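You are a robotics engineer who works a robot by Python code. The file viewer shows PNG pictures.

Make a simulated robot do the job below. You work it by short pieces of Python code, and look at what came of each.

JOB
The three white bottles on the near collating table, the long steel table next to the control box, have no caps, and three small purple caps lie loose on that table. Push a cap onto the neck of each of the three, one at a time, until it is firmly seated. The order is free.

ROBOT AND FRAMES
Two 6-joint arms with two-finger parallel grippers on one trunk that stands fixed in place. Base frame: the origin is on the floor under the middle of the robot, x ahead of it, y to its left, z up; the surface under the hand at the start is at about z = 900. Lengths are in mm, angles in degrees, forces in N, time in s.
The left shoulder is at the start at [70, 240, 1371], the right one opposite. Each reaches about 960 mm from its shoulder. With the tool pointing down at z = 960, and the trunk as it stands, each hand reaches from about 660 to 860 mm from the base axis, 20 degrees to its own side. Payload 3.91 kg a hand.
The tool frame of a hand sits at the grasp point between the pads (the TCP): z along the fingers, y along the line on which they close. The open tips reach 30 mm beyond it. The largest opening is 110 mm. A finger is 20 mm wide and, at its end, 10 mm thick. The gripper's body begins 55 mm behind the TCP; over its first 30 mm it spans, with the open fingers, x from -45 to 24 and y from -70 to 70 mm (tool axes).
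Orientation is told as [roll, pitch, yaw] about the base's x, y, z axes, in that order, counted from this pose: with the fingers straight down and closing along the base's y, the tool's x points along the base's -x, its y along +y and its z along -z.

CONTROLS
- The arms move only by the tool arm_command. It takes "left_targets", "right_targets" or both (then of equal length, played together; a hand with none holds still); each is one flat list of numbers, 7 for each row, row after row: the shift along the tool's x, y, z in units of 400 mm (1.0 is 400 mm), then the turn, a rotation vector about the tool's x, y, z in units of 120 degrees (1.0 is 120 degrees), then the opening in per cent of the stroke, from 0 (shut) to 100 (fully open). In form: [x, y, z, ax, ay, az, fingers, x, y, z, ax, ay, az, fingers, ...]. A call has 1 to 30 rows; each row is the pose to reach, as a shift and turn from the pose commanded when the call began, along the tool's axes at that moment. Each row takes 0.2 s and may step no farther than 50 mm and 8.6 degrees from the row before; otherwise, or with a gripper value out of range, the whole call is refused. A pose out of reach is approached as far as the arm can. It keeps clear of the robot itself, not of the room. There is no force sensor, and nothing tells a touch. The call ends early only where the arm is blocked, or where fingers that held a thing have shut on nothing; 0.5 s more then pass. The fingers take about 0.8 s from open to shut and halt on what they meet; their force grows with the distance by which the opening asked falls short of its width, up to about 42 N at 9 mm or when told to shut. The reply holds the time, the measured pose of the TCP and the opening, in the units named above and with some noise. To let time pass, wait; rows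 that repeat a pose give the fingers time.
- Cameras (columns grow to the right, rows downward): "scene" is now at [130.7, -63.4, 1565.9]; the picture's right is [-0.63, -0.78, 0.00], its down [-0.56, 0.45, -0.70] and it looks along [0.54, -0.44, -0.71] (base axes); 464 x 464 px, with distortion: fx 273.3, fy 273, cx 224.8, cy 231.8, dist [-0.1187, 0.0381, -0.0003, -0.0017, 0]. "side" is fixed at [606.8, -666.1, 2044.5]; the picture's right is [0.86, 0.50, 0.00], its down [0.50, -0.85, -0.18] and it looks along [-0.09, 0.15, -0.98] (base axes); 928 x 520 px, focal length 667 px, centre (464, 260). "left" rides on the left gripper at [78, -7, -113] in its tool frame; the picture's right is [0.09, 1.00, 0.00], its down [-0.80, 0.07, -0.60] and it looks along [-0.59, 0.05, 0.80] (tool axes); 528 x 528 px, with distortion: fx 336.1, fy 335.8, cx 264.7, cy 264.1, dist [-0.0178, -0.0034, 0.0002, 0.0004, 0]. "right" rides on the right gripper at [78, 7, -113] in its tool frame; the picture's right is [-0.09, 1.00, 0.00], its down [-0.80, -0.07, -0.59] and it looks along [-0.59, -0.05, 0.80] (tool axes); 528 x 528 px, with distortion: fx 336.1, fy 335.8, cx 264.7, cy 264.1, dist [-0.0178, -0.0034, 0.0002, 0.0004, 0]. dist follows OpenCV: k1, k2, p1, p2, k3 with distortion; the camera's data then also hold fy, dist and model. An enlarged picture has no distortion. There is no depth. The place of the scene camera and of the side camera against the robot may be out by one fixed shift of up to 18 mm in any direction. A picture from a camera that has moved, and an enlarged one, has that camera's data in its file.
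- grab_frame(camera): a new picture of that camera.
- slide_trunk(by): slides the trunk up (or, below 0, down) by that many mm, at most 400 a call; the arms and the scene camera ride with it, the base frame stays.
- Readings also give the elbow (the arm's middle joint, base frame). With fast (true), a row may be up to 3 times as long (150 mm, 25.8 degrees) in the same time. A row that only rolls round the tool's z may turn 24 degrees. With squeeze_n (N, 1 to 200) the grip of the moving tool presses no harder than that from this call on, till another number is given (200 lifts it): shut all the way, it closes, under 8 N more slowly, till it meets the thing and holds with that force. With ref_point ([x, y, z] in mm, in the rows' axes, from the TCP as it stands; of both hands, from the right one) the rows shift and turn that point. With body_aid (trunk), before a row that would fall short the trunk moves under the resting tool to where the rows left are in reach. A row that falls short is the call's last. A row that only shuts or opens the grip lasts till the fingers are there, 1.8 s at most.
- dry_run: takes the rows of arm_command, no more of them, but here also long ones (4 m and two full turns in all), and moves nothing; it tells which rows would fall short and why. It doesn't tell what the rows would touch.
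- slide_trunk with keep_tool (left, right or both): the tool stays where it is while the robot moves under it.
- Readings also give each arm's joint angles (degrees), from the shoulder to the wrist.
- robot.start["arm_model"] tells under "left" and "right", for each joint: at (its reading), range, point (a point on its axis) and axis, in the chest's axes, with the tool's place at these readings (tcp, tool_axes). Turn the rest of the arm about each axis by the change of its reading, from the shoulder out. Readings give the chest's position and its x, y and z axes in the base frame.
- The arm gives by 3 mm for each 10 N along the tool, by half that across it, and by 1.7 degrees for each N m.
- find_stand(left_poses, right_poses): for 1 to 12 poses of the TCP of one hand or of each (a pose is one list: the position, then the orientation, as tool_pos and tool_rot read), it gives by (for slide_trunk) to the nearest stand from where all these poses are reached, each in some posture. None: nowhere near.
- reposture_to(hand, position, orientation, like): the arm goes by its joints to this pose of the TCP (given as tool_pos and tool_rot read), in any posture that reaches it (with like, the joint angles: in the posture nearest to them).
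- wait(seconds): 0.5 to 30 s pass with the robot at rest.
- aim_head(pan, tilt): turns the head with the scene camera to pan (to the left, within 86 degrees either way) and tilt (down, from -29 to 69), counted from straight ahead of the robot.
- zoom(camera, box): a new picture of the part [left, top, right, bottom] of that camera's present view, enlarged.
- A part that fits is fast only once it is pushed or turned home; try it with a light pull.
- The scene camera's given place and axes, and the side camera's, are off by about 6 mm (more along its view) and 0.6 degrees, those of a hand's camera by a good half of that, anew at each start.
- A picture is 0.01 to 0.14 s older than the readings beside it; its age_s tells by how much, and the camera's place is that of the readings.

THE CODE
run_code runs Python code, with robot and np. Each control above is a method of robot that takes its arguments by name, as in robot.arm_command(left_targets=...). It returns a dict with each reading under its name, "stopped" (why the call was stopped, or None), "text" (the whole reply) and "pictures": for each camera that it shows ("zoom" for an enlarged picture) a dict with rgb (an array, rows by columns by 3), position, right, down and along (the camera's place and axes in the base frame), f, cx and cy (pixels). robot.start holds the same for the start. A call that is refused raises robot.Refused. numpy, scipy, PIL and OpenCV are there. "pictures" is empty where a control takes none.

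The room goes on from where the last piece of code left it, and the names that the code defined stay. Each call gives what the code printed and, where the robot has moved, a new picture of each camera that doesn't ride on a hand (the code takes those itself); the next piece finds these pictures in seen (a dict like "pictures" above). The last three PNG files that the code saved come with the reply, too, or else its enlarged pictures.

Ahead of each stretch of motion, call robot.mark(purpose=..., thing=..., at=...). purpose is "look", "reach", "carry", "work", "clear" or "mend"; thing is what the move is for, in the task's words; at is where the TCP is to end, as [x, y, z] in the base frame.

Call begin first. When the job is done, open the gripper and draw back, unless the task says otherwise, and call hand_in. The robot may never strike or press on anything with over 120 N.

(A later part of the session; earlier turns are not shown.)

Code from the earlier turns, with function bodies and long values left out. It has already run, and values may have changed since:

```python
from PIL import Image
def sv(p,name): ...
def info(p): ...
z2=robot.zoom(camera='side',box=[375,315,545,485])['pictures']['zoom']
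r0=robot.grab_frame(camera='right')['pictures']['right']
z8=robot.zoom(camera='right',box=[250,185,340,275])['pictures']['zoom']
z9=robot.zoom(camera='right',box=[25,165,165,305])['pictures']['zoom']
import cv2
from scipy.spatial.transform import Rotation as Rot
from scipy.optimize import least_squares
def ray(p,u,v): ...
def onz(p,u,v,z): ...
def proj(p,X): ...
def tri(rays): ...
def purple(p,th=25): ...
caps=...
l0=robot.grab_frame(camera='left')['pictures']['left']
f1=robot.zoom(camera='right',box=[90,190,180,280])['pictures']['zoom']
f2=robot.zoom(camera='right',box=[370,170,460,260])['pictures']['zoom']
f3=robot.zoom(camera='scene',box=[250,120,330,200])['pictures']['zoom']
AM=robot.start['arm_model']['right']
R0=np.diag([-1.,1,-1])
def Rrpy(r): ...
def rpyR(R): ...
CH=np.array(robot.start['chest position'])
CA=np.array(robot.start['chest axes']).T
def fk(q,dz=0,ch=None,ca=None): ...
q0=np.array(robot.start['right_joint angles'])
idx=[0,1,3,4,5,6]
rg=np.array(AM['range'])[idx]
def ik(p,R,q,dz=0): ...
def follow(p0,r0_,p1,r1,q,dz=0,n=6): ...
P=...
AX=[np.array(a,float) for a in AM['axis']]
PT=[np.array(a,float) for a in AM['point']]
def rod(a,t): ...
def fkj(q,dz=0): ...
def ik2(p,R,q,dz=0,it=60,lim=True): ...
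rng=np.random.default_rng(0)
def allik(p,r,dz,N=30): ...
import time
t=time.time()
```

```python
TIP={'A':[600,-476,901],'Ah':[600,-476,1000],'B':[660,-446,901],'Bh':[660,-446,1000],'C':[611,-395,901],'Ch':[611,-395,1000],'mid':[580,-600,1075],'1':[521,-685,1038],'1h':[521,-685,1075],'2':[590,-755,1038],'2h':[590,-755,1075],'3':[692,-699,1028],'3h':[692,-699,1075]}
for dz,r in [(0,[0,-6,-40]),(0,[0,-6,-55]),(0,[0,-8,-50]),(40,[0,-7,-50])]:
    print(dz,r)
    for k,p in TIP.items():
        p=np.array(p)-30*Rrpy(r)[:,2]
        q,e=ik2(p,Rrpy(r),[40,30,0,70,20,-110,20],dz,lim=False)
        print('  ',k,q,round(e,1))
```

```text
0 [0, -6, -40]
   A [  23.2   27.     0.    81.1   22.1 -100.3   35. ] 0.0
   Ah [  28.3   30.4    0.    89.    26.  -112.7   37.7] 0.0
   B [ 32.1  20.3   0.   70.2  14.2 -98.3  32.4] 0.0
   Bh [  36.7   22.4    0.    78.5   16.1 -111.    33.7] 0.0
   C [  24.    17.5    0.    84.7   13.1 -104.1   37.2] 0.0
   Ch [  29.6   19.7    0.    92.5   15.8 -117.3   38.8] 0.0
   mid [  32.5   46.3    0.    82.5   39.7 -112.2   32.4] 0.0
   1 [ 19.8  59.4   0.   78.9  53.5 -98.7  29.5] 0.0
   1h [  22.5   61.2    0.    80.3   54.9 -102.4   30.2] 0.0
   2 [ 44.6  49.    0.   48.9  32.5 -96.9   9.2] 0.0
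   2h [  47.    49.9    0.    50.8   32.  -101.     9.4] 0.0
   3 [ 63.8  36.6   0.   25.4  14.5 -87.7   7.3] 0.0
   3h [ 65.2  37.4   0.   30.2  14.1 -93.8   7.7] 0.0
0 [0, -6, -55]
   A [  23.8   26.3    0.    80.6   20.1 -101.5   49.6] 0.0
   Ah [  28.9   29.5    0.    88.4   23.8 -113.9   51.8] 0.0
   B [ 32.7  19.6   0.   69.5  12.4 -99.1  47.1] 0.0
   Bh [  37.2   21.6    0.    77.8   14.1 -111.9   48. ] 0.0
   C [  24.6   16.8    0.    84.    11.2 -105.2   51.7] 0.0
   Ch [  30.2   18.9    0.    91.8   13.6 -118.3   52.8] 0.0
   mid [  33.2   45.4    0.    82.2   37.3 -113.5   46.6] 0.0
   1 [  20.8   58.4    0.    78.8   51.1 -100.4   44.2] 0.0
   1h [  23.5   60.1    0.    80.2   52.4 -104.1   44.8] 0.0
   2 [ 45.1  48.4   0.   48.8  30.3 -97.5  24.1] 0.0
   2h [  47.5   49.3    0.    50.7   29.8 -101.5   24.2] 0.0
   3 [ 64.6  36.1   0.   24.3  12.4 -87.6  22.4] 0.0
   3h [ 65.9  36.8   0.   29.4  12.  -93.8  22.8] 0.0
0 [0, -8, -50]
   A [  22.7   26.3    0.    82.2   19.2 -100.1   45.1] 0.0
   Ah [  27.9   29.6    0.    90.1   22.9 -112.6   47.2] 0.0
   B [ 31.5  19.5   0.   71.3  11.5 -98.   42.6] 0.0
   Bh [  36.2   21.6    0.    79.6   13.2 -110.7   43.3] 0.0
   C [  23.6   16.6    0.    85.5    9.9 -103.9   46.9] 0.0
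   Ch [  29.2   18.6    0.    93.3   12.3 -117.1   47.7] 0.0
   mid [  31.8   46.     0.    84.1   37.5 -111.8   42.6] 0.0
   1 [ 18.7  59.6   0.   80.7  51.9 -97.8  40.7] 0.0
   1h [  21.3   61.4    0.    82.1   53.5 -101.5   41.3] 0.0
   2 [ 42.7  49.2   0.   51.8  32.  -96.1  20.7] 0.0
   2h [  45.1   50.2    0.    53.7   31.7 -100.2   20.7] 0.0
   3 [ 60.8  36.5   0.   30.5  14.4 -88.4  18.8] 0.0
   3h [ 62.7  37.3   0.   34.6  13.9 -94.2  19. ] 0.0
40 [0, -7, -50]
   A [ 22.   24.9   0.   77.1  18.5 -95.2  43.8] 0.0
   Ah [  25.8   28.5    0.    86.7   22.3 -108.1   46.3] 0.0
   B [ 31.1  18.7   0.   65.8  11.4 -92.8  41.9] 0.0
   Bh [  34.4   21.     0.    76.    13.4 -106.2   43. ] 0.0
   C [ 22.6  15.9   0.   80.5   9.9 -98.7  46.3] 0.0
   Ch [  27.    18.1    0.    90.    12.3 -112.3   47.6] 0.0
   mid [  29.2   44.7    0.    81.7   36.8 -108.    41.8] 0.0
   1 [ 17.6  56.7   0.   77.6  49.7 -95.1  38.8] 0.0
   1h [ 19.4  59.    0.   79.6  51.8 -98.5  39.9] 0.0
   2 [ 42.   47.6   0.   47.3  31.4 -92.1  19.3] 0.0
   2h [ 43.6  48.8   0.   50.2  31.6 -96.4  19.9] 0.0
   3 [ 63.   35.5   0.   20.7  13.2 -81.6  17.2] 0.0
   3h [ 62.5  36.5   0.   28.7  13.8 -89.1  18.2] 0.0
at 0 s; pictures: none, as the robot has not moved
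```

```python
for p,r in [([598,-474,1015],[0,-3,-35]),([658,-445,1025],[0,-3,-35])]:
    q1,e=ik2(np.array(p,float),Rrpy(r),[40,30,0,70,20,-110,20],0,lim=False); print(q1,e)
    for t in np.linspace(0,1,11):
        a,R,J,pts=fkj(q0*(1-t)+q1*t)
        print(round(t,1),'tcp',a,'tip',a+30*R[:,2],'cam',a+R@[78,7,-113],'elbow',pts[2],'wrist',pts[4])
# rail heights: triangulate cross bar end and rail
print(tri([ray(z2,314,33),ray(z9,412,22)]))
```

```text
[  28.5   30.     0.    86.    27.3 -112.5   32.1] 2.06401218739134e-05
0.0 tcp [ 420.  -471.5 1255.5] tip [ 420.1 -471.5 1225.5] cam [ 341.8 -464.4 1368.4] elbow [ 101.  -617.  1530.8] wrist [ 419.6 -471.4 1445.5]
0.1 tcp [ 482.4 -427.7 1271. ] tip [ 491.7 -416.  1245. ] cam [ 381.2 -429.8 1364. ] elbow [  91.1 -636.5 1476.1] wrist [ 423.1 -501.8 1435.6]
0.2 tcp [ 543.6 -415.6 1319.8] tip [ 561.8 -397.7 1304. ] cam [ 431.3 -420.7 1399. ] elbow [  87.6 -647.7 1418.7] wrist [ 427.9 -528.5 1419.6]
0.3 tcp [ 592.8 -446.5 1375.9] tip [ 617.6 -430.1 1372.4] cam [ 474.7 -459.3 1445.2] elbow [  90.8 -650.3 1360.4] wrist [ 435.2 -550.3 1398.1]
0.4 tcp [ 624.7 -513.9 1409.4] tip [ 652.9 -505.7 1415.3] cam [ 500.5 -538.2 1463.1] elbow [ 100.6 -644.2 1303.2] wrist [ 445.7 -565.7 1371.9]
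0.5 tcp [ 640.4 -595.5 1398.7] tip [ 668.8 -599.  1407.7] cam [ 508.8 -623.3 1427.4] elbow [ 116.7 -629.6 1248.6] wrist [ 460.3 -573.5 1342.4]
0.6 tcp [ 644.7 -661.3 1339.2] tip [ 670.8 -675.3 1343.7] cam [ 507.8 -673.6 1343.1] elbow [ 138.3 -606.9 1198.5] wrist [ 479.  -572.5 1311.1]
0.7 tcp [ 642.3 -685.2 1244.6] tip [ 664.5 -704.7 1239.1] cam [ 506.4 -665.  1241.9] elbow [ 164.4 -576.4 1154.3] wrist [ 502.1 -562.  1279.7]
0.8 tcp [ 635.  -655.3 1141.6] tip [ 651.8 -673.3 1124.4] cam [ 509.6 -602.5 1161.2] elbow [ 193.8 -538.8 1117.2] wrist [ 528.9 -541.3 1250.3]
0.9 tcp [ 621.  -577.7 1058.5] tip [ 630.8 -588.4 1032.3] cam [ 518.7 -511.6 1122.4] elbow [ 225.2 -494.9 1088.3] wrist [ 558.6 -510.  1224.7]
1.0 tcp [ 598. -474. 1015.] tip [ 599.3 -474.9  985. ] cam [ 533.4 -420.2 1123.8] elbow [ 257.  -445.6 1068.1] wrist [ 589.8 -468.3 1204.7]
[  37.7   22.6    0.    75.9   17.9 -111.8   28.4] 2.07612586654833e-05
0.0 tcp [ 420.  -471.5 1255.5] tip [ 420.1 -471.5 1225.5] cam [ 341.8 -464.4 1368.4] elbow [ 101.  -617.  1530.8] wrist [ 419.6 -471.4 1445.5]
0.1 tcp [ 489.1 -435.6 1276.1] tip [ 499.3 -424.1 1250.3] cam [ 385.3 -436.3 1366.2] elbow [  89.4 -637.9 1471.3] wrist [ 424.4 -508.3 1439.3]
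0.2 tcp [ 554.4 -432.6 1330.2] tip [ 573.9 -415.5 1315.2] cam [ 438.  -433.9 1403.3] elbow [  86.9 -648.8 1408.7] wrist [ 430.7 -541.3 1424.9]
0.3 tcp [ 603.9 -472.7 1389.9] tip [ 629.8 -457.6 1387.8] cam [ 481.  -478.3 1451.2] elbow [  93.6 -649.5 1345.7] wrist [ 440.2 -568.1 1403. ]
0.4 tcp [ 633.8 -547.3 1423.8] tip [ 662.1 -541.1 1431.5] cam [ 504.7 -561.  1469.2] elbow [ 109.4 -640.  1284.9] wrist [ 454.4 -586.6 1375. ]
0.5 tcp [ 648.4 -632.  1410. ] tip [ 675.8 -637.8 1420.6] cam [ 513.4 -646.8 1431.5] elbow [ 133.4 -620.5 1228.9] wrist [ 474.5 -594.9 1342.8]
0.6 tcp [ 655.9 -695.1 1345. ] tip [ 680.3 -711.4 1350.7] cam [ 518.4 -693.8 1344.1] elbow [ 164.3 -591.5 1179.7] wrist [ 500.9 -591.2 1309. ]
0.7 tcp [ 662.5 -710.  1245.6] tip [ 683.  -731.4 1240.7] cam [ 528.9 -678.  1240.5] elbow [ 200.3 -553.7 1139.4] wrist [ 533.1 -574.3 1276.5]
0.8 tcp [ 668.8 -665.3 1140.8] tip [ 684.4 -684.5 1123.8] cam [ 547.  -604.4 1159.8] elbow [ 239.3 -508.  1109.3] wrist [ 570.2 -543.4 1248.2]
0.9 tcp [ 669.4 -569.  1060.7] tip [ 678.8 -580.1 1034.5] cam [ 569.6 -499.3 1124.7] elbow [ 279.  -455.7 1090.4] wrist [ 610.  -498.3 1226.8]
1.0 tcp [ 658. -445. 1025.] tip [ 659.3 -445.9  995. ] cam [ 593.4 -391.2 1133.8] elbow [ 316.8 -398.  1082.9] wrist [ 649.8 -439.3 1214.7]
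(array([ 486.1, -637.1,  963.1]), [np.float64(3.8571130758032597), np.float64(3.857113075803404)])
at 0 s; pictures: none, as the robot has not moved
```

```python
np.set_printoptions(precision=2)
for i in range(4):
    g=robot.grab_frame(camera='right'); p=g['pictures']['right']; print(g.get('right_tool_pos'),g.get('right_tool_rot'),p['position'],list(p['along']))
print(g['text'])
Tp=np.array(robot.start['right_tool_pos']);TR=Rrpy(robot.start['right_tool_rot'])
print(TR.T@(p['position']-Tp), np.round(TR.T@np.array([p['right'],p['down'],p['along']]).T,4).tolist())
for pic,u,v,y in [(f1,680/2,220/2,-55),(f1,806/2,622/2,-55),(f2,(1276-1056)/2,226/2,55),(f2,(1213-1056)/2,658/2,55)]:
    o,d=ray(pic,u,v); o=TR.T@(o-Tp); d=TR.T@d
    print(o+d*(y-o[1])/d[1], o+d*(30-o[2])/d[2])
s1=robot.zoom(camera='scene',box=[224,223,244,243])['pictures']['zoom']; print(info(s1))
s2=robot.zoom(camera='scene',box=[336,173,356,193])['pictures']['zoom']; print(info(s2))
s3=robot.zoom(camera='scene',box=[291,178,311,198])['pictures']['zoom']; print(info(s3))
Image.fromarray(np.hstack([s1['rgb'],s2['rgb'],s3['rgb']])).resize((464*3*3//2,464*3//2),Image.LANCZOS).save('s.png')
```

```text
None None [ 346.8 -465.7 1366.7] [np.float64(0.591), np.float64(-0.0515), np.float64(-0.8051)]
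None None [ 346.8 -465.7 1366.7] [np.float64(0.591), np.float64(-0.0515), np.float64(-0.8051)]
None None [ 346.8 -465.7 1366.7] [np.float64(0.591), np.float64(-0.0515), np.float64(-0.8051)]
None None [ 346.8 -465.7 1366.7] [np.float64(0.591), np.float64(-0.0515), np.float64(-0.8051)]
taken
[  77.7     6.8  -114.28] [[-0.089, -0.8018, -0.591], [0.996, -0.0706, -0.0543], [0.0018, -0.5935, 0.8049]]
[ 10.08 -55.    28.82] [  9.52 -55.51  30.  ]
[ -9.03 -55.    28.24] [-10.11 -55.76  30.  ]
[13.02 55.   22.68] [ 9.56 57.58 30.  ]
[-5.84 55.   23.03] [-10.08  57.45  30.  ]
{'position': array([ 130.7,  -63.4, 1565.9]), 'right': array([-0.63, -0.78,  0.  ]), 'down': array([-0.56,  0.45, -0.7 ]), 'along': array([ 0.54, -0.44, -0.71]), 'f': 3798.3, 'cx': 104.3, 'cy': 215.1, 'age_s': 0.02}
{'position': array([ 130.7,  -63.4, 1565.9]), 'right': array([-0.63, -0.78,  0.  ]), 'down': array([-0.56,  0.45, -0.7 ]), 'along': array([ 0.54, -0.44, -0.71]), 'f': 3798.3, 'cx': -1503.6, 'cy': 931.1, 'age_s': 0.02}
{'position': array([ 130.7,  -63.4, 1565.9]), 'right': array([-0.63, -0.78,  0.  ]), 'down': array([-0.56,  0.45, -0.7 ]), 'along': array([ 0.54, -0.44, -0.71]), 'f': 3798.3, 'cx': -842.4, 'cy': 849.9, 'age_s': 0.02}
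at 0 s; pictures: none, as the robot has not moved
```

View /workdir/runs/start0/s.png

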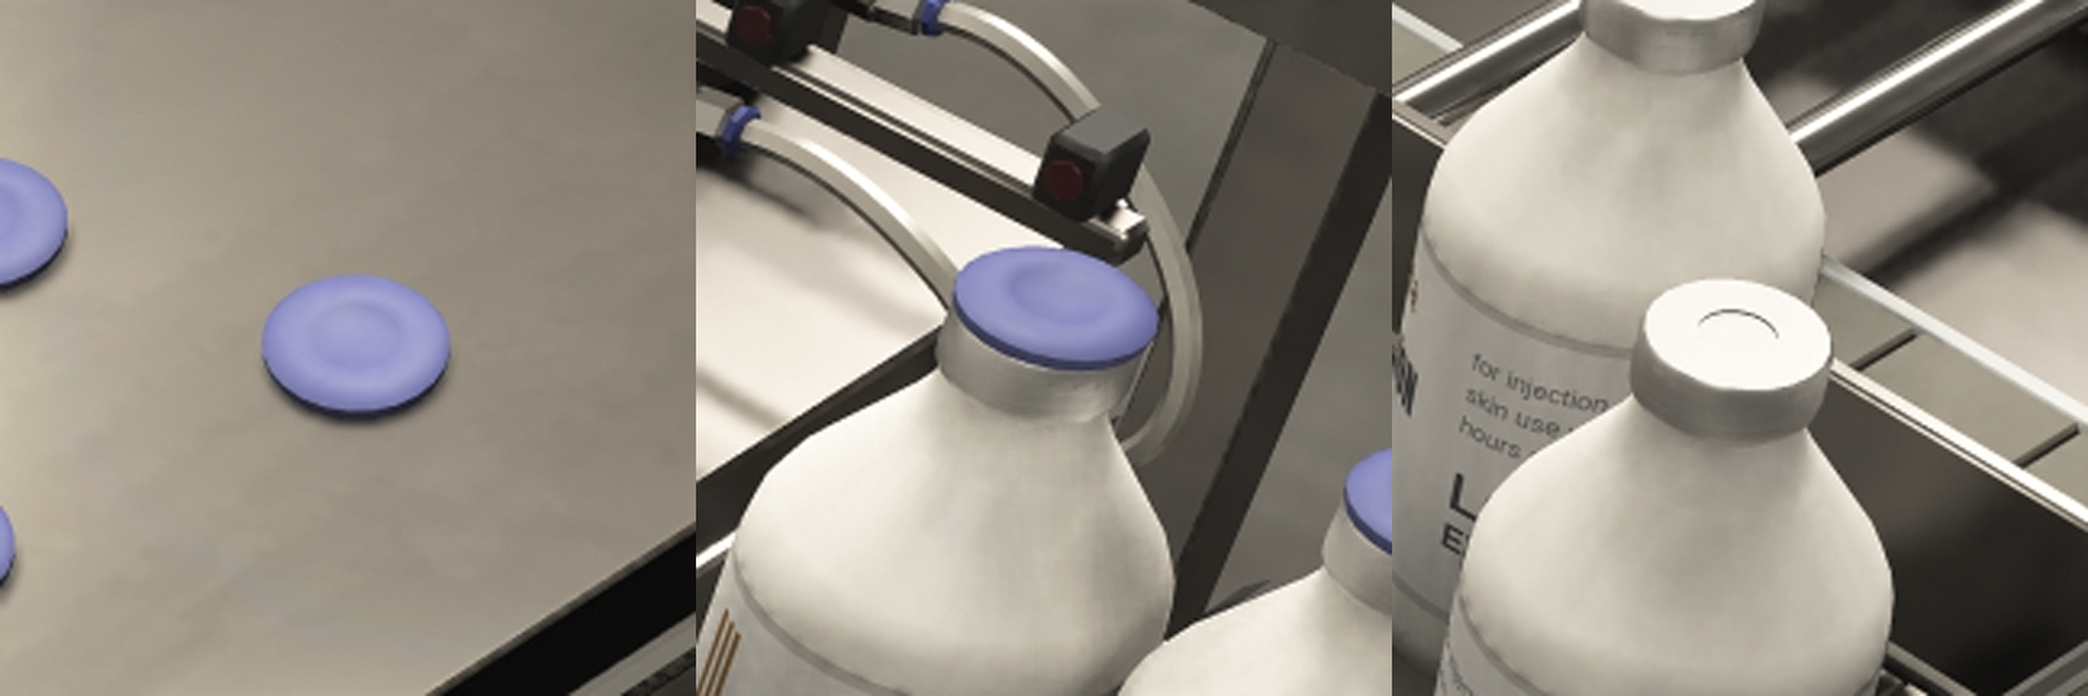

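```python
robot.mark(purpose='reach',thing='first purple cap',at=[600,-476,931])
try:
    st=robot.reposture_to(hand='right',position=[598,-474,1015],orientation=[0,-3,-35],like=[28.5,30,0,86,27.3,-112.5,32.1])
    print(st['text'])
    r1=robot.grab_frame(camera='right')['pictures']['right']; sv(r1,'r1.png'); print(info(r1))
except robot.Refused as e: print('refused',e)
```

```text
time_s: 6.2
left_tool_pos: [724.3, 239.2, 960.5]
left_tool_rot: [0.1, 0.0, 0.0]
left_opening: 110.1
left_joint angles: [43.4, 0.0, 0.0, 60.5, -0.1, -103.8, 0.0]
left_elbow: [366.5, 240.3, 1087.0]
right_tool_pos: [597.1, -474.1, 1016.0]
right_tool_rot: [0.1, -3.0, -35.2]
right_opening: 109.9
right_joint angles: [28.1, 30.5, 0.0, 87.1, 28.1, -112.8, 32.8]
right_elbow: [253.8, -446.1, 1068.7]
trunk travel left (down, up): [-866.0, 74.0]
chest position: [3.4, -0.4, 1370.3]
chest axes: [[1.0, 0.0, -0.0035], [0.0, 1.0, 0.0009], [0.0035, -0.0009, 1.0]]
head pan, tilt: [-38.8, 45.4]
{'position': array([ 532.7, -419.5, 1123.3]), 'right': array([0.65, 0.76, 0.  ]), 'down': array([ 0.59, -0.5 ,  0.63]), 'along': array([ 0.49, -0.41, -0.77]), 'f': 336.1, 'cx': 264.7, 'cy': 264.1, 'fy': 335.8, 'dist': array([-0.02, -0.  ,  0.  ,  0.  ,  0.  ]), 'model': 'radial', 'age_s': 0.022}
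at 6 s; pictures: scene, side, r1.png
```

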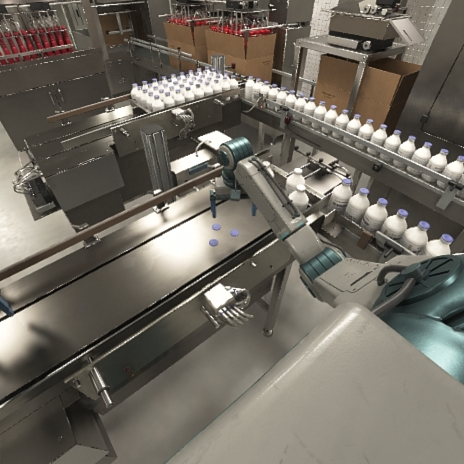

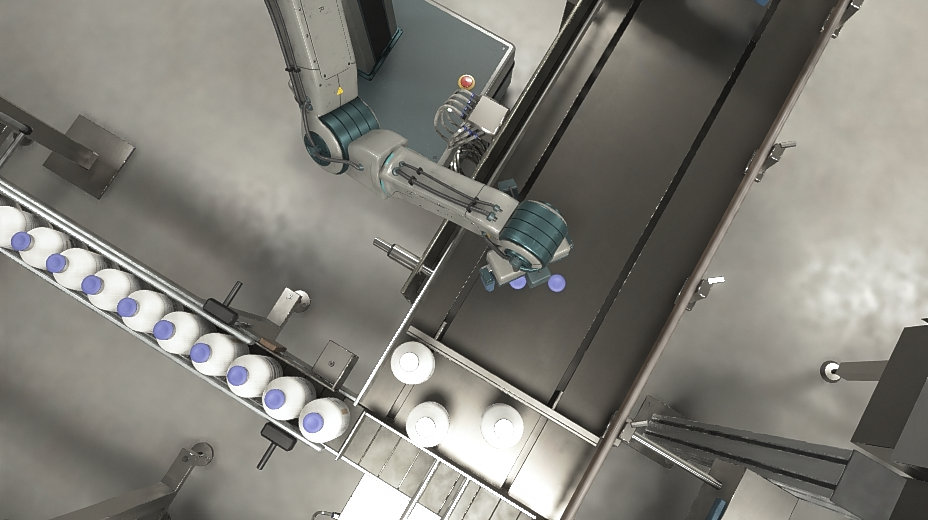

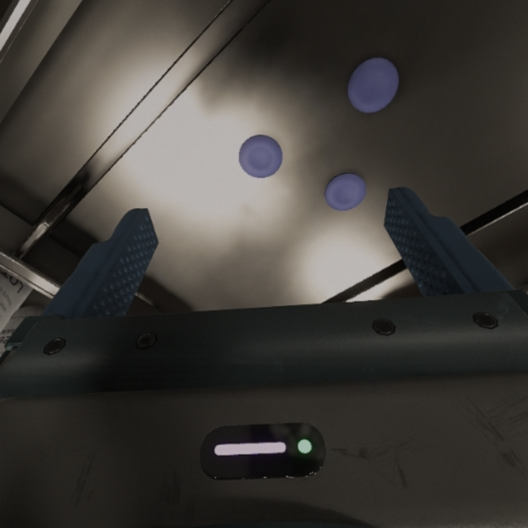

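```python
def camT(p): return np.array(p['position'],float),np.array([p['right'],p['down'],p['along']]).T
def toolT(s): return np.array(s['right_tool_pos'],float),Rrpy(s['right_tool_rot'])
def rel(p,s):
    a,A=toolT(s); c,C=camT(p); return A.T@(c-a),A.T@C
print(rel(r1,st)[0],np.round(rel(r1,st)[1],4).tolist())
def zoomat(cam,full,X,half=44):
    u,v=proj(full,X)[0]; H,W=full['rgb'].shape[:2]
    u=int(np.clip(round(u),half,W-half)); v=int(np.clip(round(v),half,H-half))
    return robot.zoom(camera=cam,box=[u-half,v-half,u+half,v+half])['pictures']['zoom']
CAP={'A':np.array([600,-476,903.]),'B':np.array([660,-446,903.]),'C':np.array([611,-395,903.])}
Z1={k:zoomat('right',r1,v) for k,v in CAP.items()}
Image.fromarray(np.hstack([Z1[k]['rgb'] for k in 'ABC'])).save('a.png')
from scipy.ndimage import map_coordinates, gaussian_filter
def rays(p,uv):
    d=((uv[:,0]-p['cx'])/p['f'])[:,None]*p['right']+((uv[:,1]-p['cy'])/p['f'])[:,None]*p['down']+p['along']; return d
def onzs(p,uv,z):
    d=rays(p,uv); return p['position']+d*((z-p['position'][2])/d[:,2])[:,None]
def fitc(P):
    c=P.mean(0); s=least_squares(lambda x:np.linalg.norm(P-x[:2],axis=1)-x[2],[c[0],c[1],15],loss='soft_l1',f_scale=0.1); return s.x,np.std(s.fun)
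for k in 'ABC':
    e,c=max(purple(Z1[k],12),key=lambda a:len(a[1]))
    print(k,fitc(onzs(Z1[k],c.astype(float),903)[:,:2]), tri([ray(Z1[k],*e[0]),ray(*caps[k][2])]))
st1=st
sc1=seen['scene']; sd1=seen['side']
s4=robot.zoom(camera='scene',box=[195,185,271,261])['pictures']['zoom']; Image.fromarray(s4['rgb']).resize((928,928),Image.LANCZOS).save('b.png')
```

```text
[  78.37    7.69 -111.54] [[-0.0881, -0.8022, -0.5904], [0.9962, -0.0701, -0.0533], [0.0014, -0.5929, 0.8053]]
A (array([ 598.36, -477.41,   14.79]), np.float64(0.060214040264933884)) (array([ 599.49, -478.52,  899.76]), [np.float64(0.8575719803400574), np.float64(0.8575719803401853)])
B (array([ 657.96, -447.72,   14.85]), np.float64(0.058590561993731326)) (array([ 662.3 , -448.68,  896.03]), [np.float64(0.8284540793070941), np.float64(0.8284540793071512)])
C (array([ 608.44, -397.93,   14.85]), np.float64(0.04759504008523097)) (array([ 607.39, -398.62,  904.97]), [np.float64(0.9529564716894332), np.float64(0.9529564716894341)])
at 6 s; pictures: a.png, b.png
```

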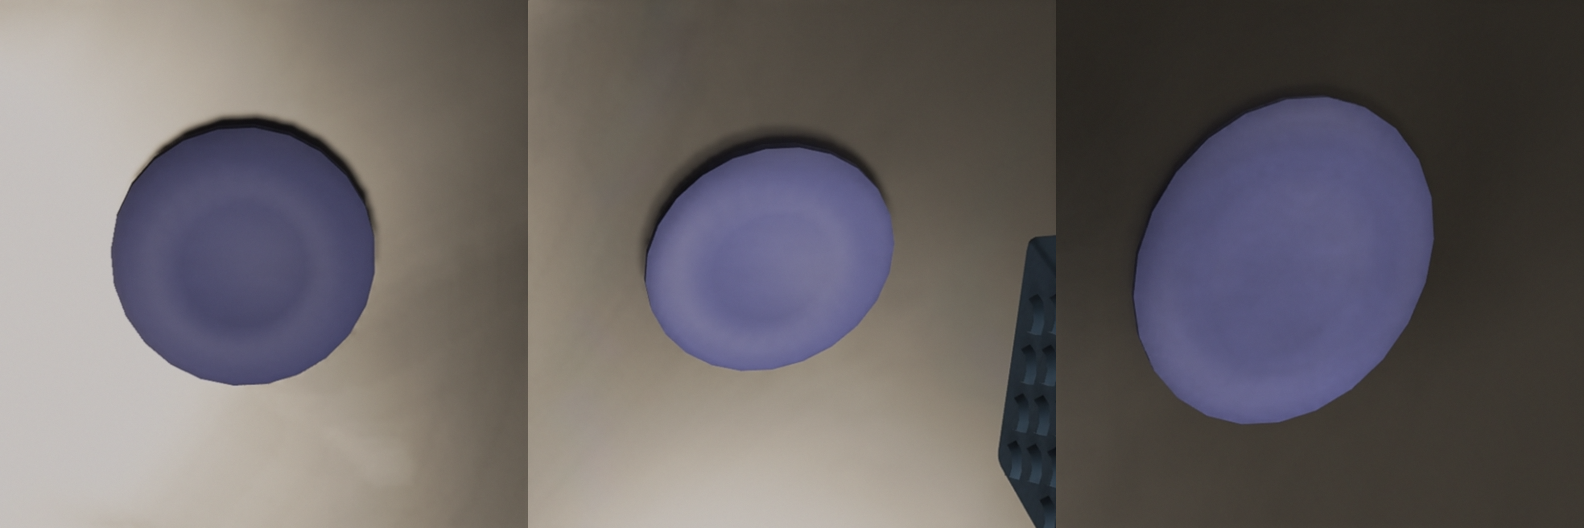

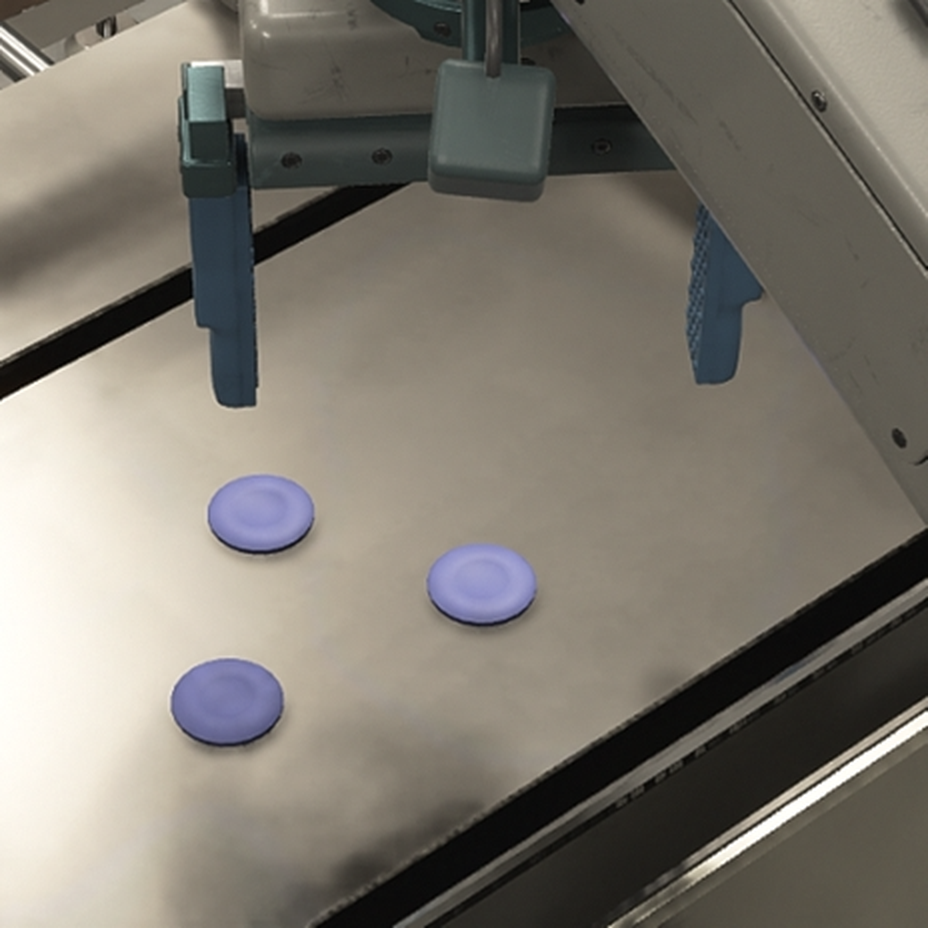

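```python
print([Z1[k]['position'] for k in 'ABC'])
cmd=[np.array([598,-474,1015.]),Rrpy([0,-3,-35]),100.]
LOG=[]
def mkrows(wps):
    p0,Rr,_=cmd; rows=[]
    for p,R,g in wps:
        rows+=list(Rr.T@(np.array(p)-p0)/400)+list(np.degrees(Rot.from_matrix(Rr.T@R).as_rotvec())/120)+[g]
    return [float(x) for x in rows]
def play(wps,**kw):
    global st
    st=robot.arm_command(right_targets=mkrows(wps),**kw)
    cmd[:]=[np.array(wps[-1][0],float),wps[-1][1],wps[-1][2]]
    LOG.append((cmd[0].copy(),cmd[1].copy(),st))
    print('t',st['time_s'],'cmd',cmd[0],rpyR(cmd[1]),'meas',st['right_tool_pos'],st['right_tool_rot'],'open',st['right_opening'],'stopped',st['stopped'],'\n  q',st['right_joint angles'],'chest',st['chest position'],'left',st['left_tool_pos'])
    return st
def line(p,r=None,g=None,n=4,frm=None):
    p0,Ra,g0=cmd if frm is None else frm
    R=Ra if r is None else Rrpy(r); g=g0 if g is None else g
    rv=Rot.from_matrix(Ra.T@R).as_rotvec(); out=[]
    for i in range(1,n+1):
        t=i/n; s=0.5*t+0.5*(3*t*t-2*t**3)
        out.append((p0+(np.array(p)-p0)*s,Ra@Rot.from_rotvec(rv*s).as_matrix(),g))
    return out
def grab(name=None):
    p=robot.grab_frame(camera='right')['pictures']['right']
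    if name: sv(p,name)
    return p
w=line([598.5,-478,950],[0,0,-35],40,n=4)
print(robot.dry_run(right_targets=mkrows(w))['text'])
robot.mark(purpose='reach',thing='first purple cap',at=[598.5,-478,931])
play(w); print(st['pictures'].keys())
r2=grab('r2.png'); st2=st; print(rel(r2,st)[0],np.round(rel(r2,st)[1],4).tolist())
```

```text
[array([ 532.7, -419.5, 1123.3]), array([ 532.7, -419.5, 1123.3]), array([ 532.7, -419.5, 1123.3])]
every row is in reach
t 7.5 cmd [ 598.5 -478.   950. ] [  0.   0. -35.] meas [599.8, -480.9, 950.0] [0.2, 0.0, -35.2] open 43.4 stopped None 
  q [26.4, 28.7, 0.0, 78.9, 26.8, -106.3, 29.7] chest [3.5, -0.5, 1370.4] left [724.4, 239.1, 960.5]
dict_keys([])
[  79.95    7.39 -113.07] [[-0.0865, -0.7999, -0.5938], [0.9962, -0.0693, -0.0516], [0.0002, -0.596, 0.8029]]
at 8 s; pictures: scene, side, r2.png
```

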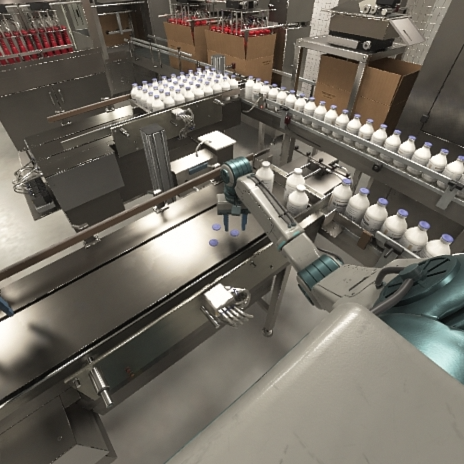

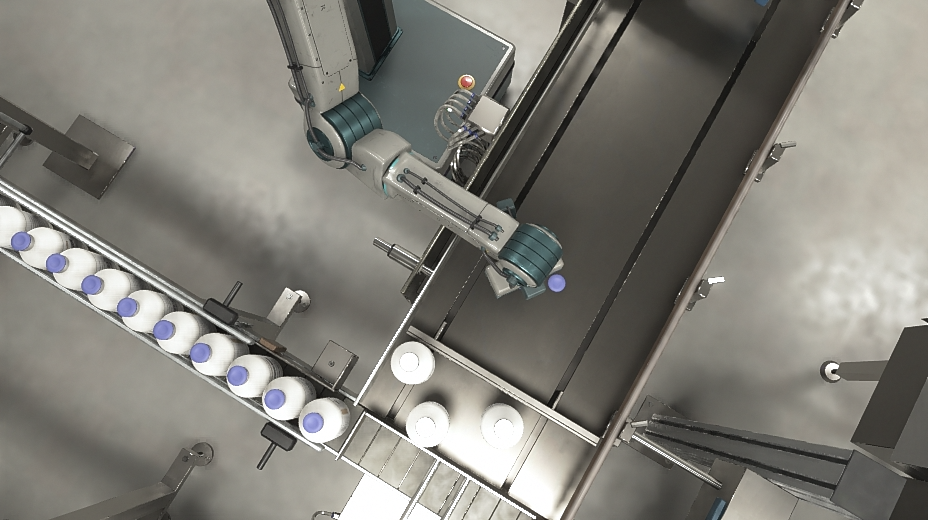

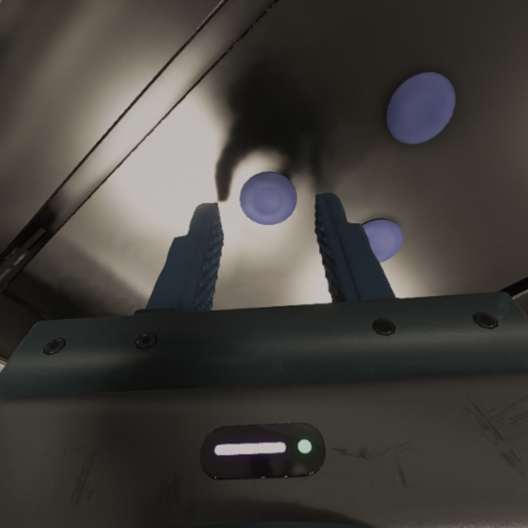

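```python
def orth(M):
    U,_,V=np.linalg.svd(M); return U@V
RTC=orth(rel(r0,robot.start)[1]+rel(r1,st1)[1]+rel(r2,st2)[1]); PTC=np.array([78,7,-113.])
print(np.round(RTC,4).tolist())
def tcpcam(p):
    c,C=camT(p); A=orth(C)@RTC.T; return c-A@PTC,A
for p in (r0,r1,r2): a,A=tcpcam(p); print(a,rpyR(A))
Z2={k:zoomat('right',r2,CAP[k]+[-1,-2,-2],50) for k in 'AC'}
F2a=robot.zoom(camera='right',box=[170,180,258,268])['pictures']['zoom']
F2b=robot.zoom(camera='right',box=[285,170,373,258])['pictures']['zoom']
Image.fromarray(np.clip(np.hstack([F2a['rgb'],F2b['rgb']])*2.0,0,255).astype(np.uint8)).resize((2112,1056),Image.LANCZOS).save('f.png')
def capedge(p,X,r=15,n=120,w=2.0):
    a=p['rgb'].astype(float); S=gaussian_filter(a[...,2]-(a[...,0]+a[...,1])/2,0.8)
    X=np.array(X,float)
    for it in range(3):
        ww=[6,2.5,w][it]; th=np.linspace(0,2*np.pi,n,endpoint=False); rr=np.linspace(r-ww,r+ww,161); pts=[]
        for t in th:
            uv=proj(p,X+np.outer(rr,[np.cos(t),np.sin(t),0])); s=map_coordinates(S,[uv[:,1]-.5,uv[:,0]-.5],order=1,mode='nearest')
            g=-np.gradient(s); i=g.argmax(); lo=i;hi=i
            while lo>0 and g[lo-1]>g[i]*.4: lo-=1
            while hi<160 and g[hi+1]>g[i]*.4: hi+=1
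            pts.append((uv[lo:hi+1]*g[lo:hi+1,None]).sum(0)/g[lo:hi+1].sum())
        pts=np.array(pts); c,sd=fitc(onzs(p,pts,X[2])[:,:2]); X[:2]=c[:2]; r=c[2]
    return pts,c,sd
OBS=[]
for vi,ZZ in enumerate([{k:z8 for k in 'ABC'},Z1,Z2]):
    for k,p in ZZ.items():
        pts,c,sd=capedge(p,CAP[k]+[-1,-2,-1]); OBS.append((vi,k,p,pts)); print(vi,k,np.round(c,3).tolist(),round(sd,3))
```

```text
[[-0.0878, -0.8013, -0.5917], [0.9961, -0.07, -0.0531], [0.0011, -0.5941, 0.8044]]
[ 424.69 -472.46 1253.61] [ 0.17  0.05 -0.07]
[ 597.1  -473.3  1014.39] [  0.09  -2.91 -35.21]
[ 598.78 -479.47  950.27] [  0.24  -0.14 -35.12]
0 A [599.416, -479.169, 15.066] 0.053
0 B [659.436, -449.337, 15.087] 0.058
0 C [609.617, -399.194, 15.077] 0.055
1 A [598.741, -477.675, 14.948] 0.062
1 B [658.675, -447.866, 14.95] 0.048
1 C [608.86, -397.817, 14.951] 0.041
2 A [599.363, -477.303, 15.089] 0.395
2 C [609.544, -396.911, 15.065] 0.049
at 8 s; pictures: none, as the robot has not moved
```

View /workdir/runs/start0/f.png

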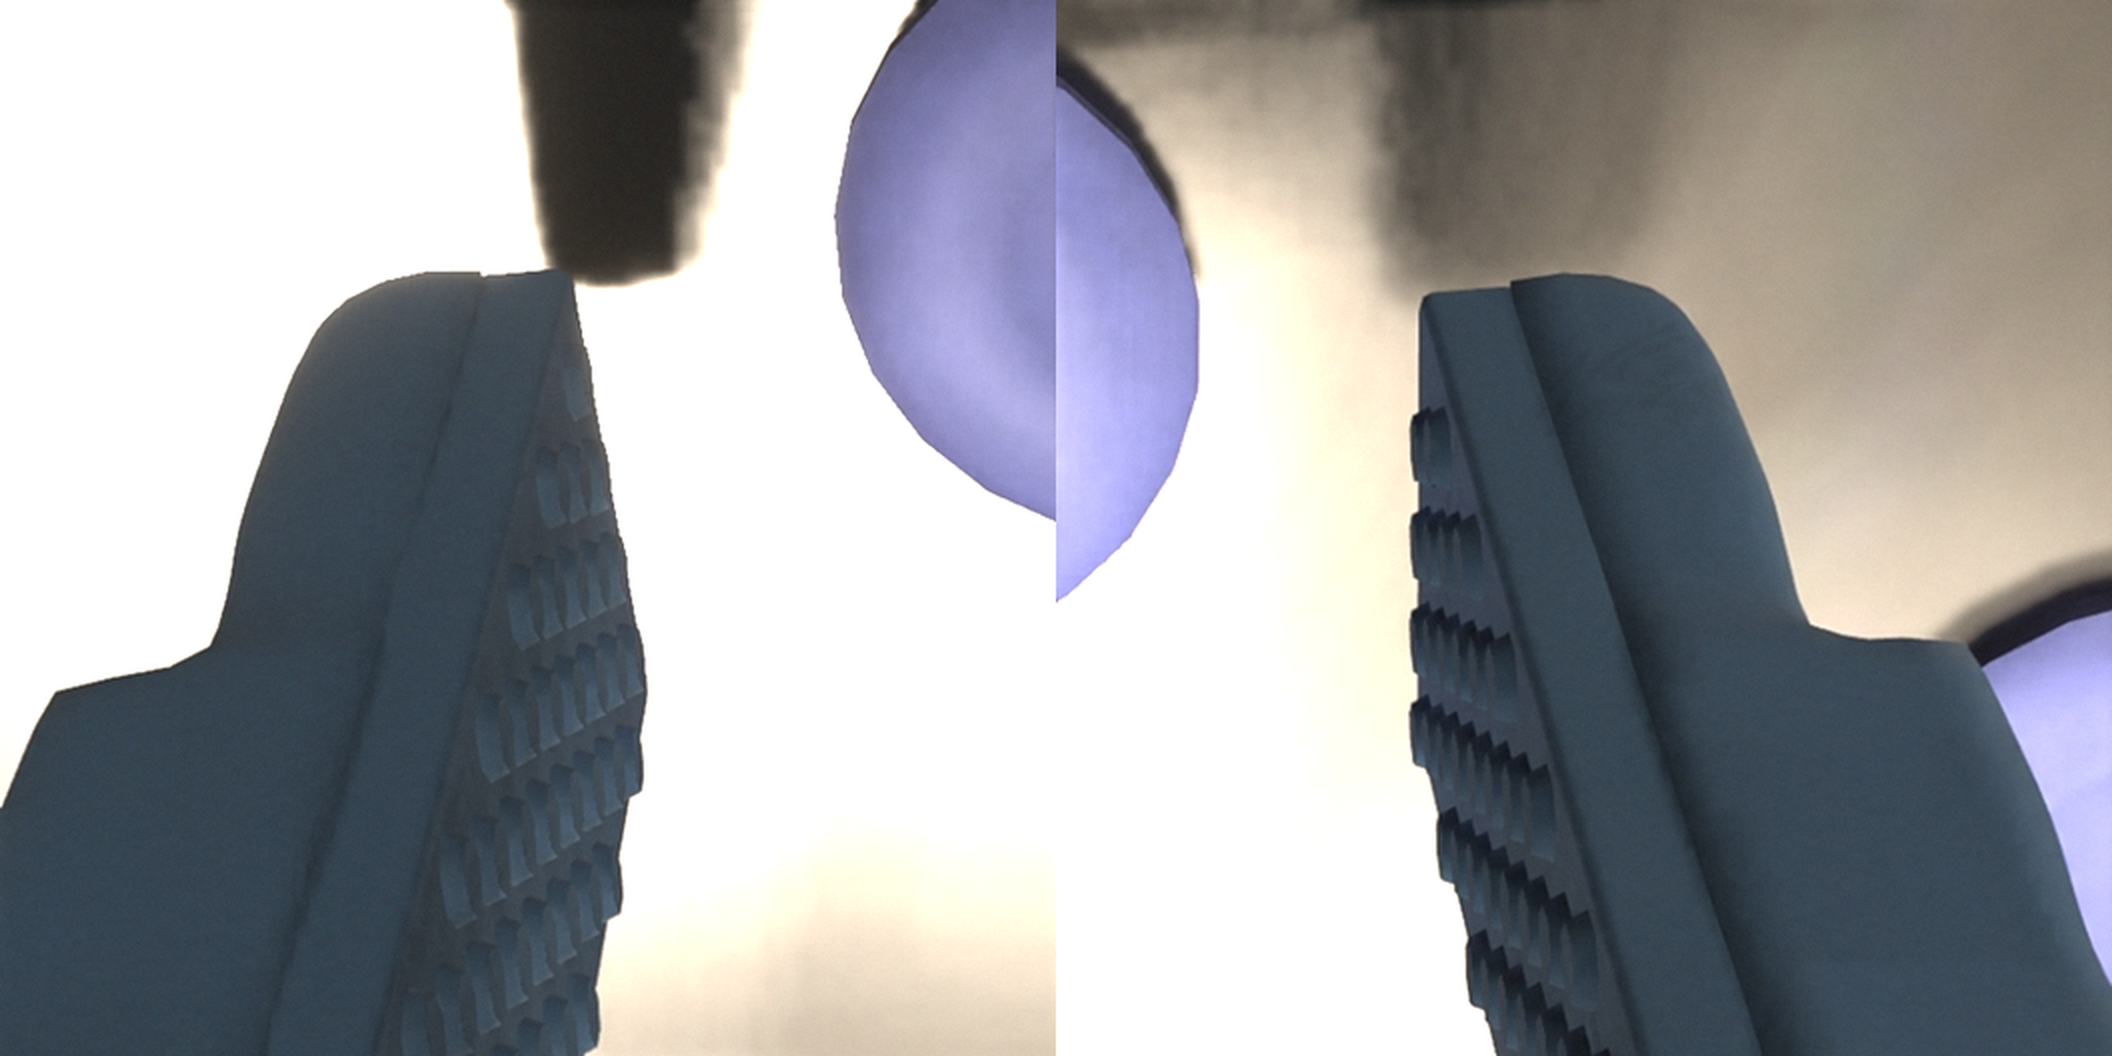

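```python
def tpic(p):   # the same picture, with the camera in the (nominal) tool frame
    q=dict(p); q['position']=PTC.copy(); q['right'],q['down'],q['along']=RTC.T; return q
def tz(p,u,v,z=30): return onz(tpic(p),u,v,z)
o=[tz(f1,340,110),tz(f2,110,113),tz(f1,296,110),tz(f2,156,106),tz(f1,403,311),tz(f2,78.5,329)]
c=[tz(F2a,285.5,135.5),tz(F2b,183.5,148.5),tz(F2a,241,137.5),tz(F2b,227,143),tz(F2a,323.5,340)]
print(np.array(o));print(np.array(c))
for i in (0,2):
    do=o[i+1][1]-o[i][1]; dc=c[i+1][1]-c[i][1]; print(do,dc,do-dc,'depth',143*66.5/(do-dc),143*66/(do-dc))
for vi,k,p,pts in OBS[3:]:
    cc,sd=fitc(onzs(tpic(p),pts,30)[:,:2]); s=15.05/cc[2]
    print(vi,k,PTC+(np.r_[cc[:2],30]-PTC)*s,sd)
```

```text
[[ 10.22 -54.6   30.  ]
 [ 10.35  57.53  30.  ]
 [ 10.53 -58.17  30.  ]
 [ 10.63  61.04  30.  ]
 [ -9.25 -54.84  30.  ]
 [ -9.14  57.44  30.  ]]
[[ 10.34 -21.23  30.  ]
 [ 10.32  24.35  30.  ]
 [ 10.47 -24.72  30.  ]
 [ 10.49  27.67  30.  ]
 [ -8.43 -21.26  30.  ]]
112.13334699119721 45.579431797985514 66.55391519321171 depth 142.88415598681323 141.80983902450635
119.20691744024978 52.38997785721912 66.81693958303066 depth 142.32169356070156 141.25160563919252
1 A [  0.71  -2.97 115.95] 0.06287790124089848
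1 B [-31.94  57.05 118.55] 0.09988702831802625
1 C [ 39.17  68.99 113.26] 0.06175384194720585
2 A [ 1.1   1.9  47.88] 0.34345147860464
2 C [38.82 73.52 48.5 ] 0.04358870482261012
at 8 s; pictures: none, as the robot has not moved
```

```python
robot.mark(purpose='reach',thing='first purple cap',at=[598.3,-477.4,930.2])
play(line([598.3,-477.4,930.2],n=3))
r3=grab(); st3=st; a,A=tcpcam(r3); print(a,rpyR(A))
def gripzoom(name=None,gain=1.5,box=[205,160,335,290]):
    p=robot.zoom(camera='right',box=box)['pictures']['zoom']
    if name: Image.fromarray(np.clip(p['rgb']*gain,0,255).astype(np.uint8)).resize((1056,1056),Image.LANCZOS).save(name)
    return p
g3=gripzoom('g.png')
def captool(p,X=(1,1.5,28),R=15.05):
    tp=tpic(p); pts,c,sd=capedge(tp,X); P=onzs(tp,pts,X[2])[:,:2]
    ok=np.abs(np.linalg.norm(P-c[:2],axis=1)-c[2])<0.3; c,sd=fitc(P[ok])
    return PTC+(np.r_[c[:2],X[2]]-PTC)*R/c[2],sd,ok.sum()
print(captool(g3),captool(Z2['A'],(1,2,48)))
def scenezoom(u,v,h=19,name='s.png'):
    p=robot.zoom(camera='scene',box=[u-h,v-h,u+h,v+h])['pictures']['zoom']; Image.fromarray(p['rgb']).resize((928,928),Image.LANCZOS).save(name); return p
s5=scenezoom(234,230)
```

```text
t 8.6 cmd [ 598.3 -477.4  930.2] [  0.   0. -35.] meas [598.2, -475.6, 930.3] [0.3, 0.0, -35.2] open 43.4 stopped None 
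  q [25.3, 27.8, 0.0, 77.7, 25.9, -104.0, 29.3] chest [3.4, -0.4, 1370.4] left [724.4, 239.2, 960.5]
[ 597.52 -476.5   930.15] [  0.32   0.01 -35.23]
(array([-2.75, -0.29, 28.63]), np.float64(0.08663052650355066), np.int64(113)) (array([ 0.81,  1.9 , 48.33]), np.float64(0.06515498122735616), np.int64(104))
at 9 s; pictures: scene, side, g.png, s.png
```

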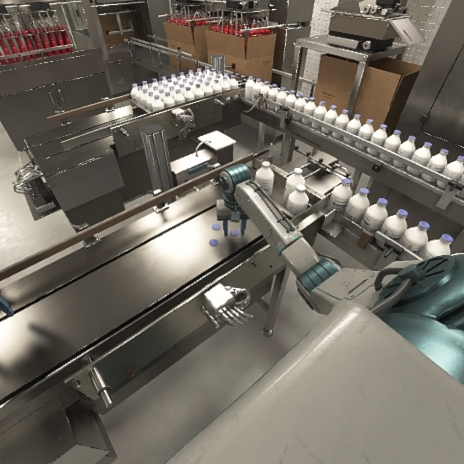

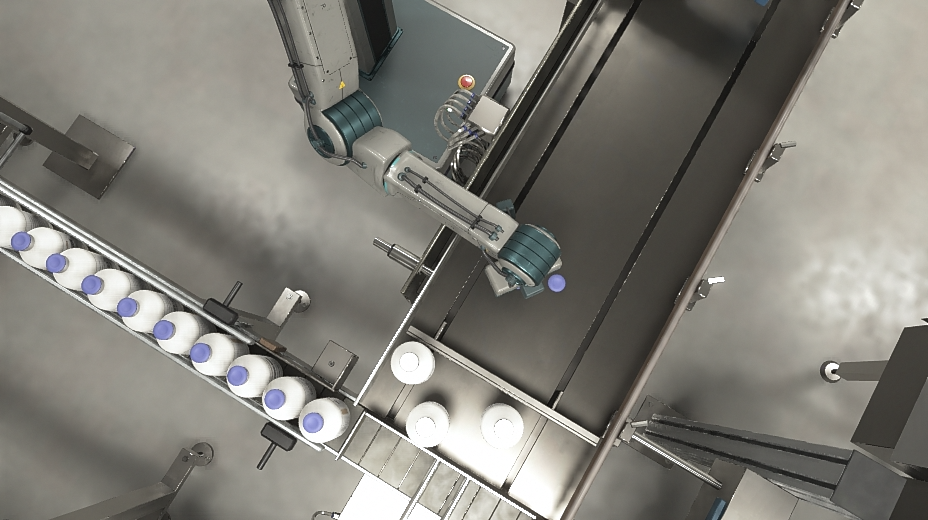

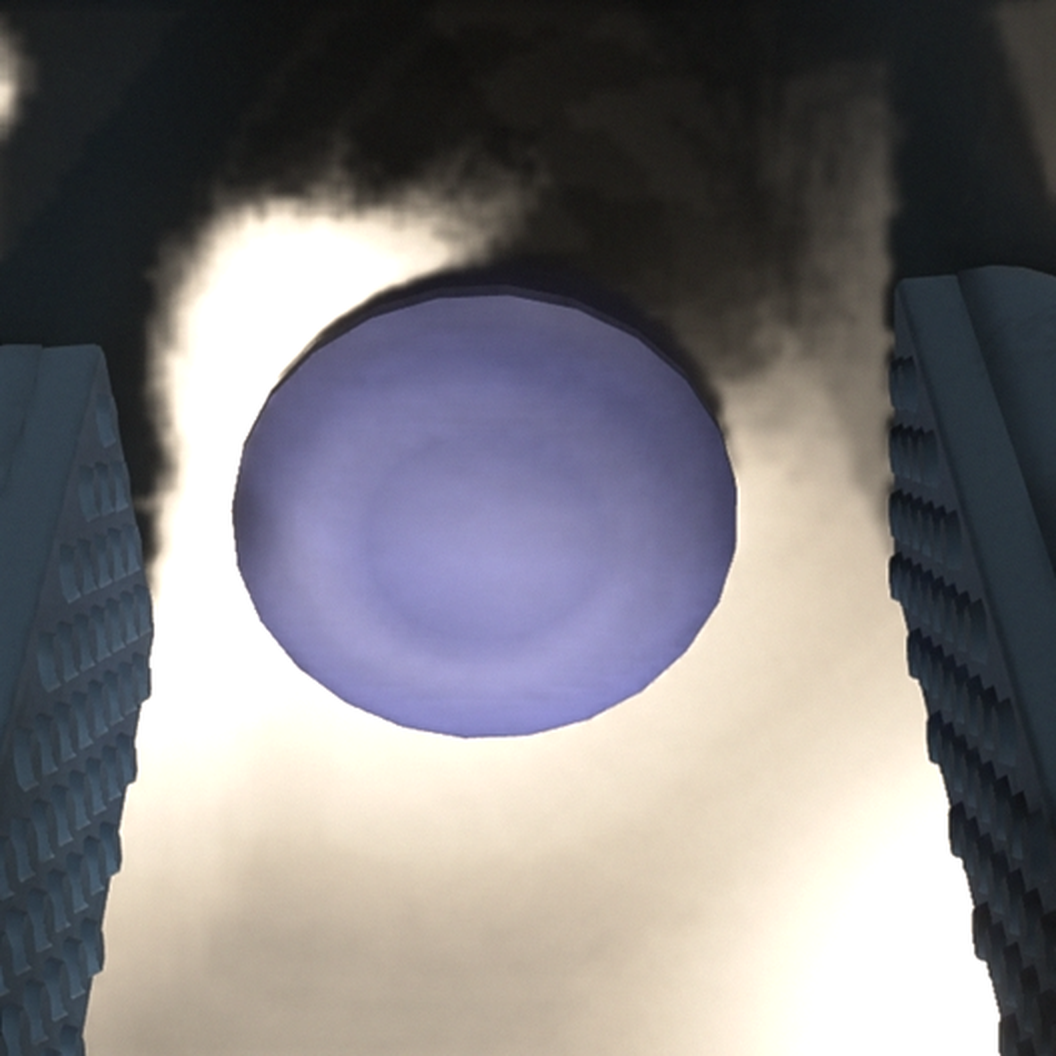

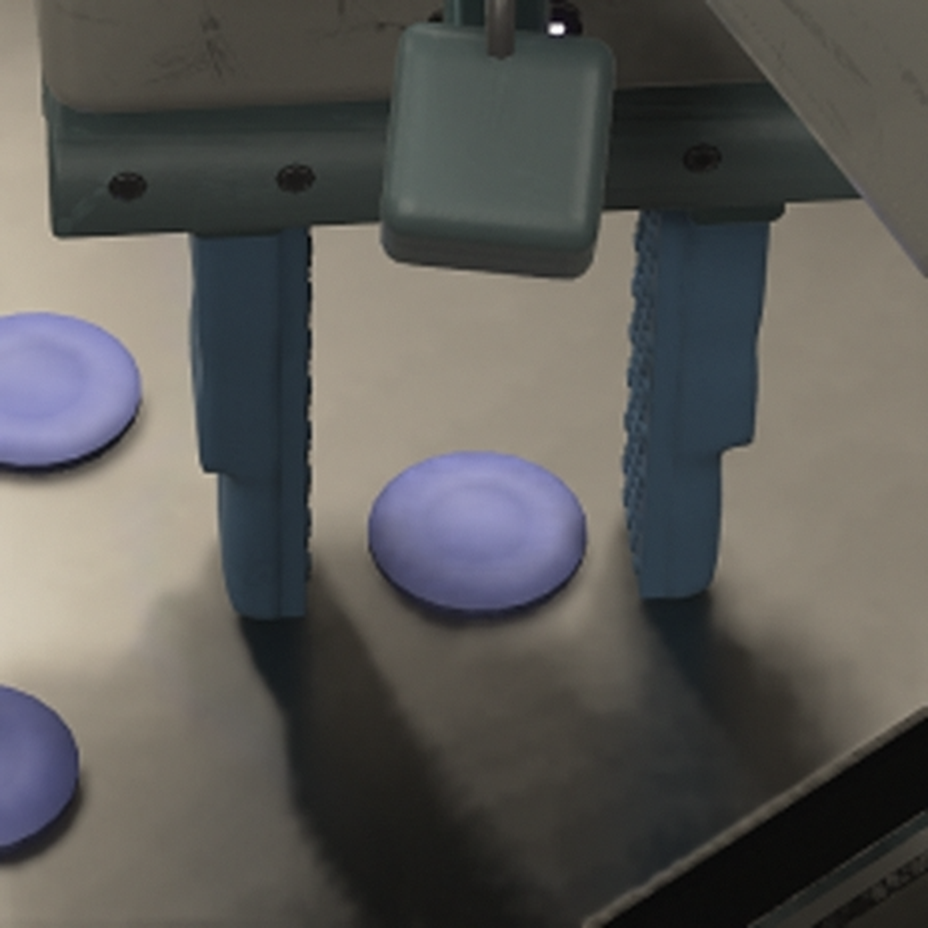

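```python
p=cmd[0]+cmd[1]@np.array([-2.0,-1.2,0.7])
robot.mark(purpose='reach',thing='first purple cap',at=[float(x) for x in p])
play([(p,cmd[1],40),(p,cmd[1],0)],squeeze_n=25)
r4=grab(); a,A=tcpcam(r4); print(a,rpyR(A))
g4=gripzoom('g.png'); print(captool(g4))
s5=scenezoom(234,230)
```

```text
t 9.8 cmd [ 599.25 -479.53  929.5 ] [  0.   0. -35.] meas [598.2, -479.1, 930.1] [0.0, 0.1, -35.3] open 28.3 stopped None 
  q [25.6, 27.9, 0.0, 77.2, 25.8, -104.1, 29.1] chest [3.1, -0.3, 1370.4] left [724.3, 239.2, 960.5]
[ 599.04 -478.62  929.28] [  0.04   0.16 -35.37]
(array([-1.86,  1.48, 28.03]), np.float64(0.07835166510035346), np.int64(94))
at 10 s; pictures: scene, side, g.png, s.png
```

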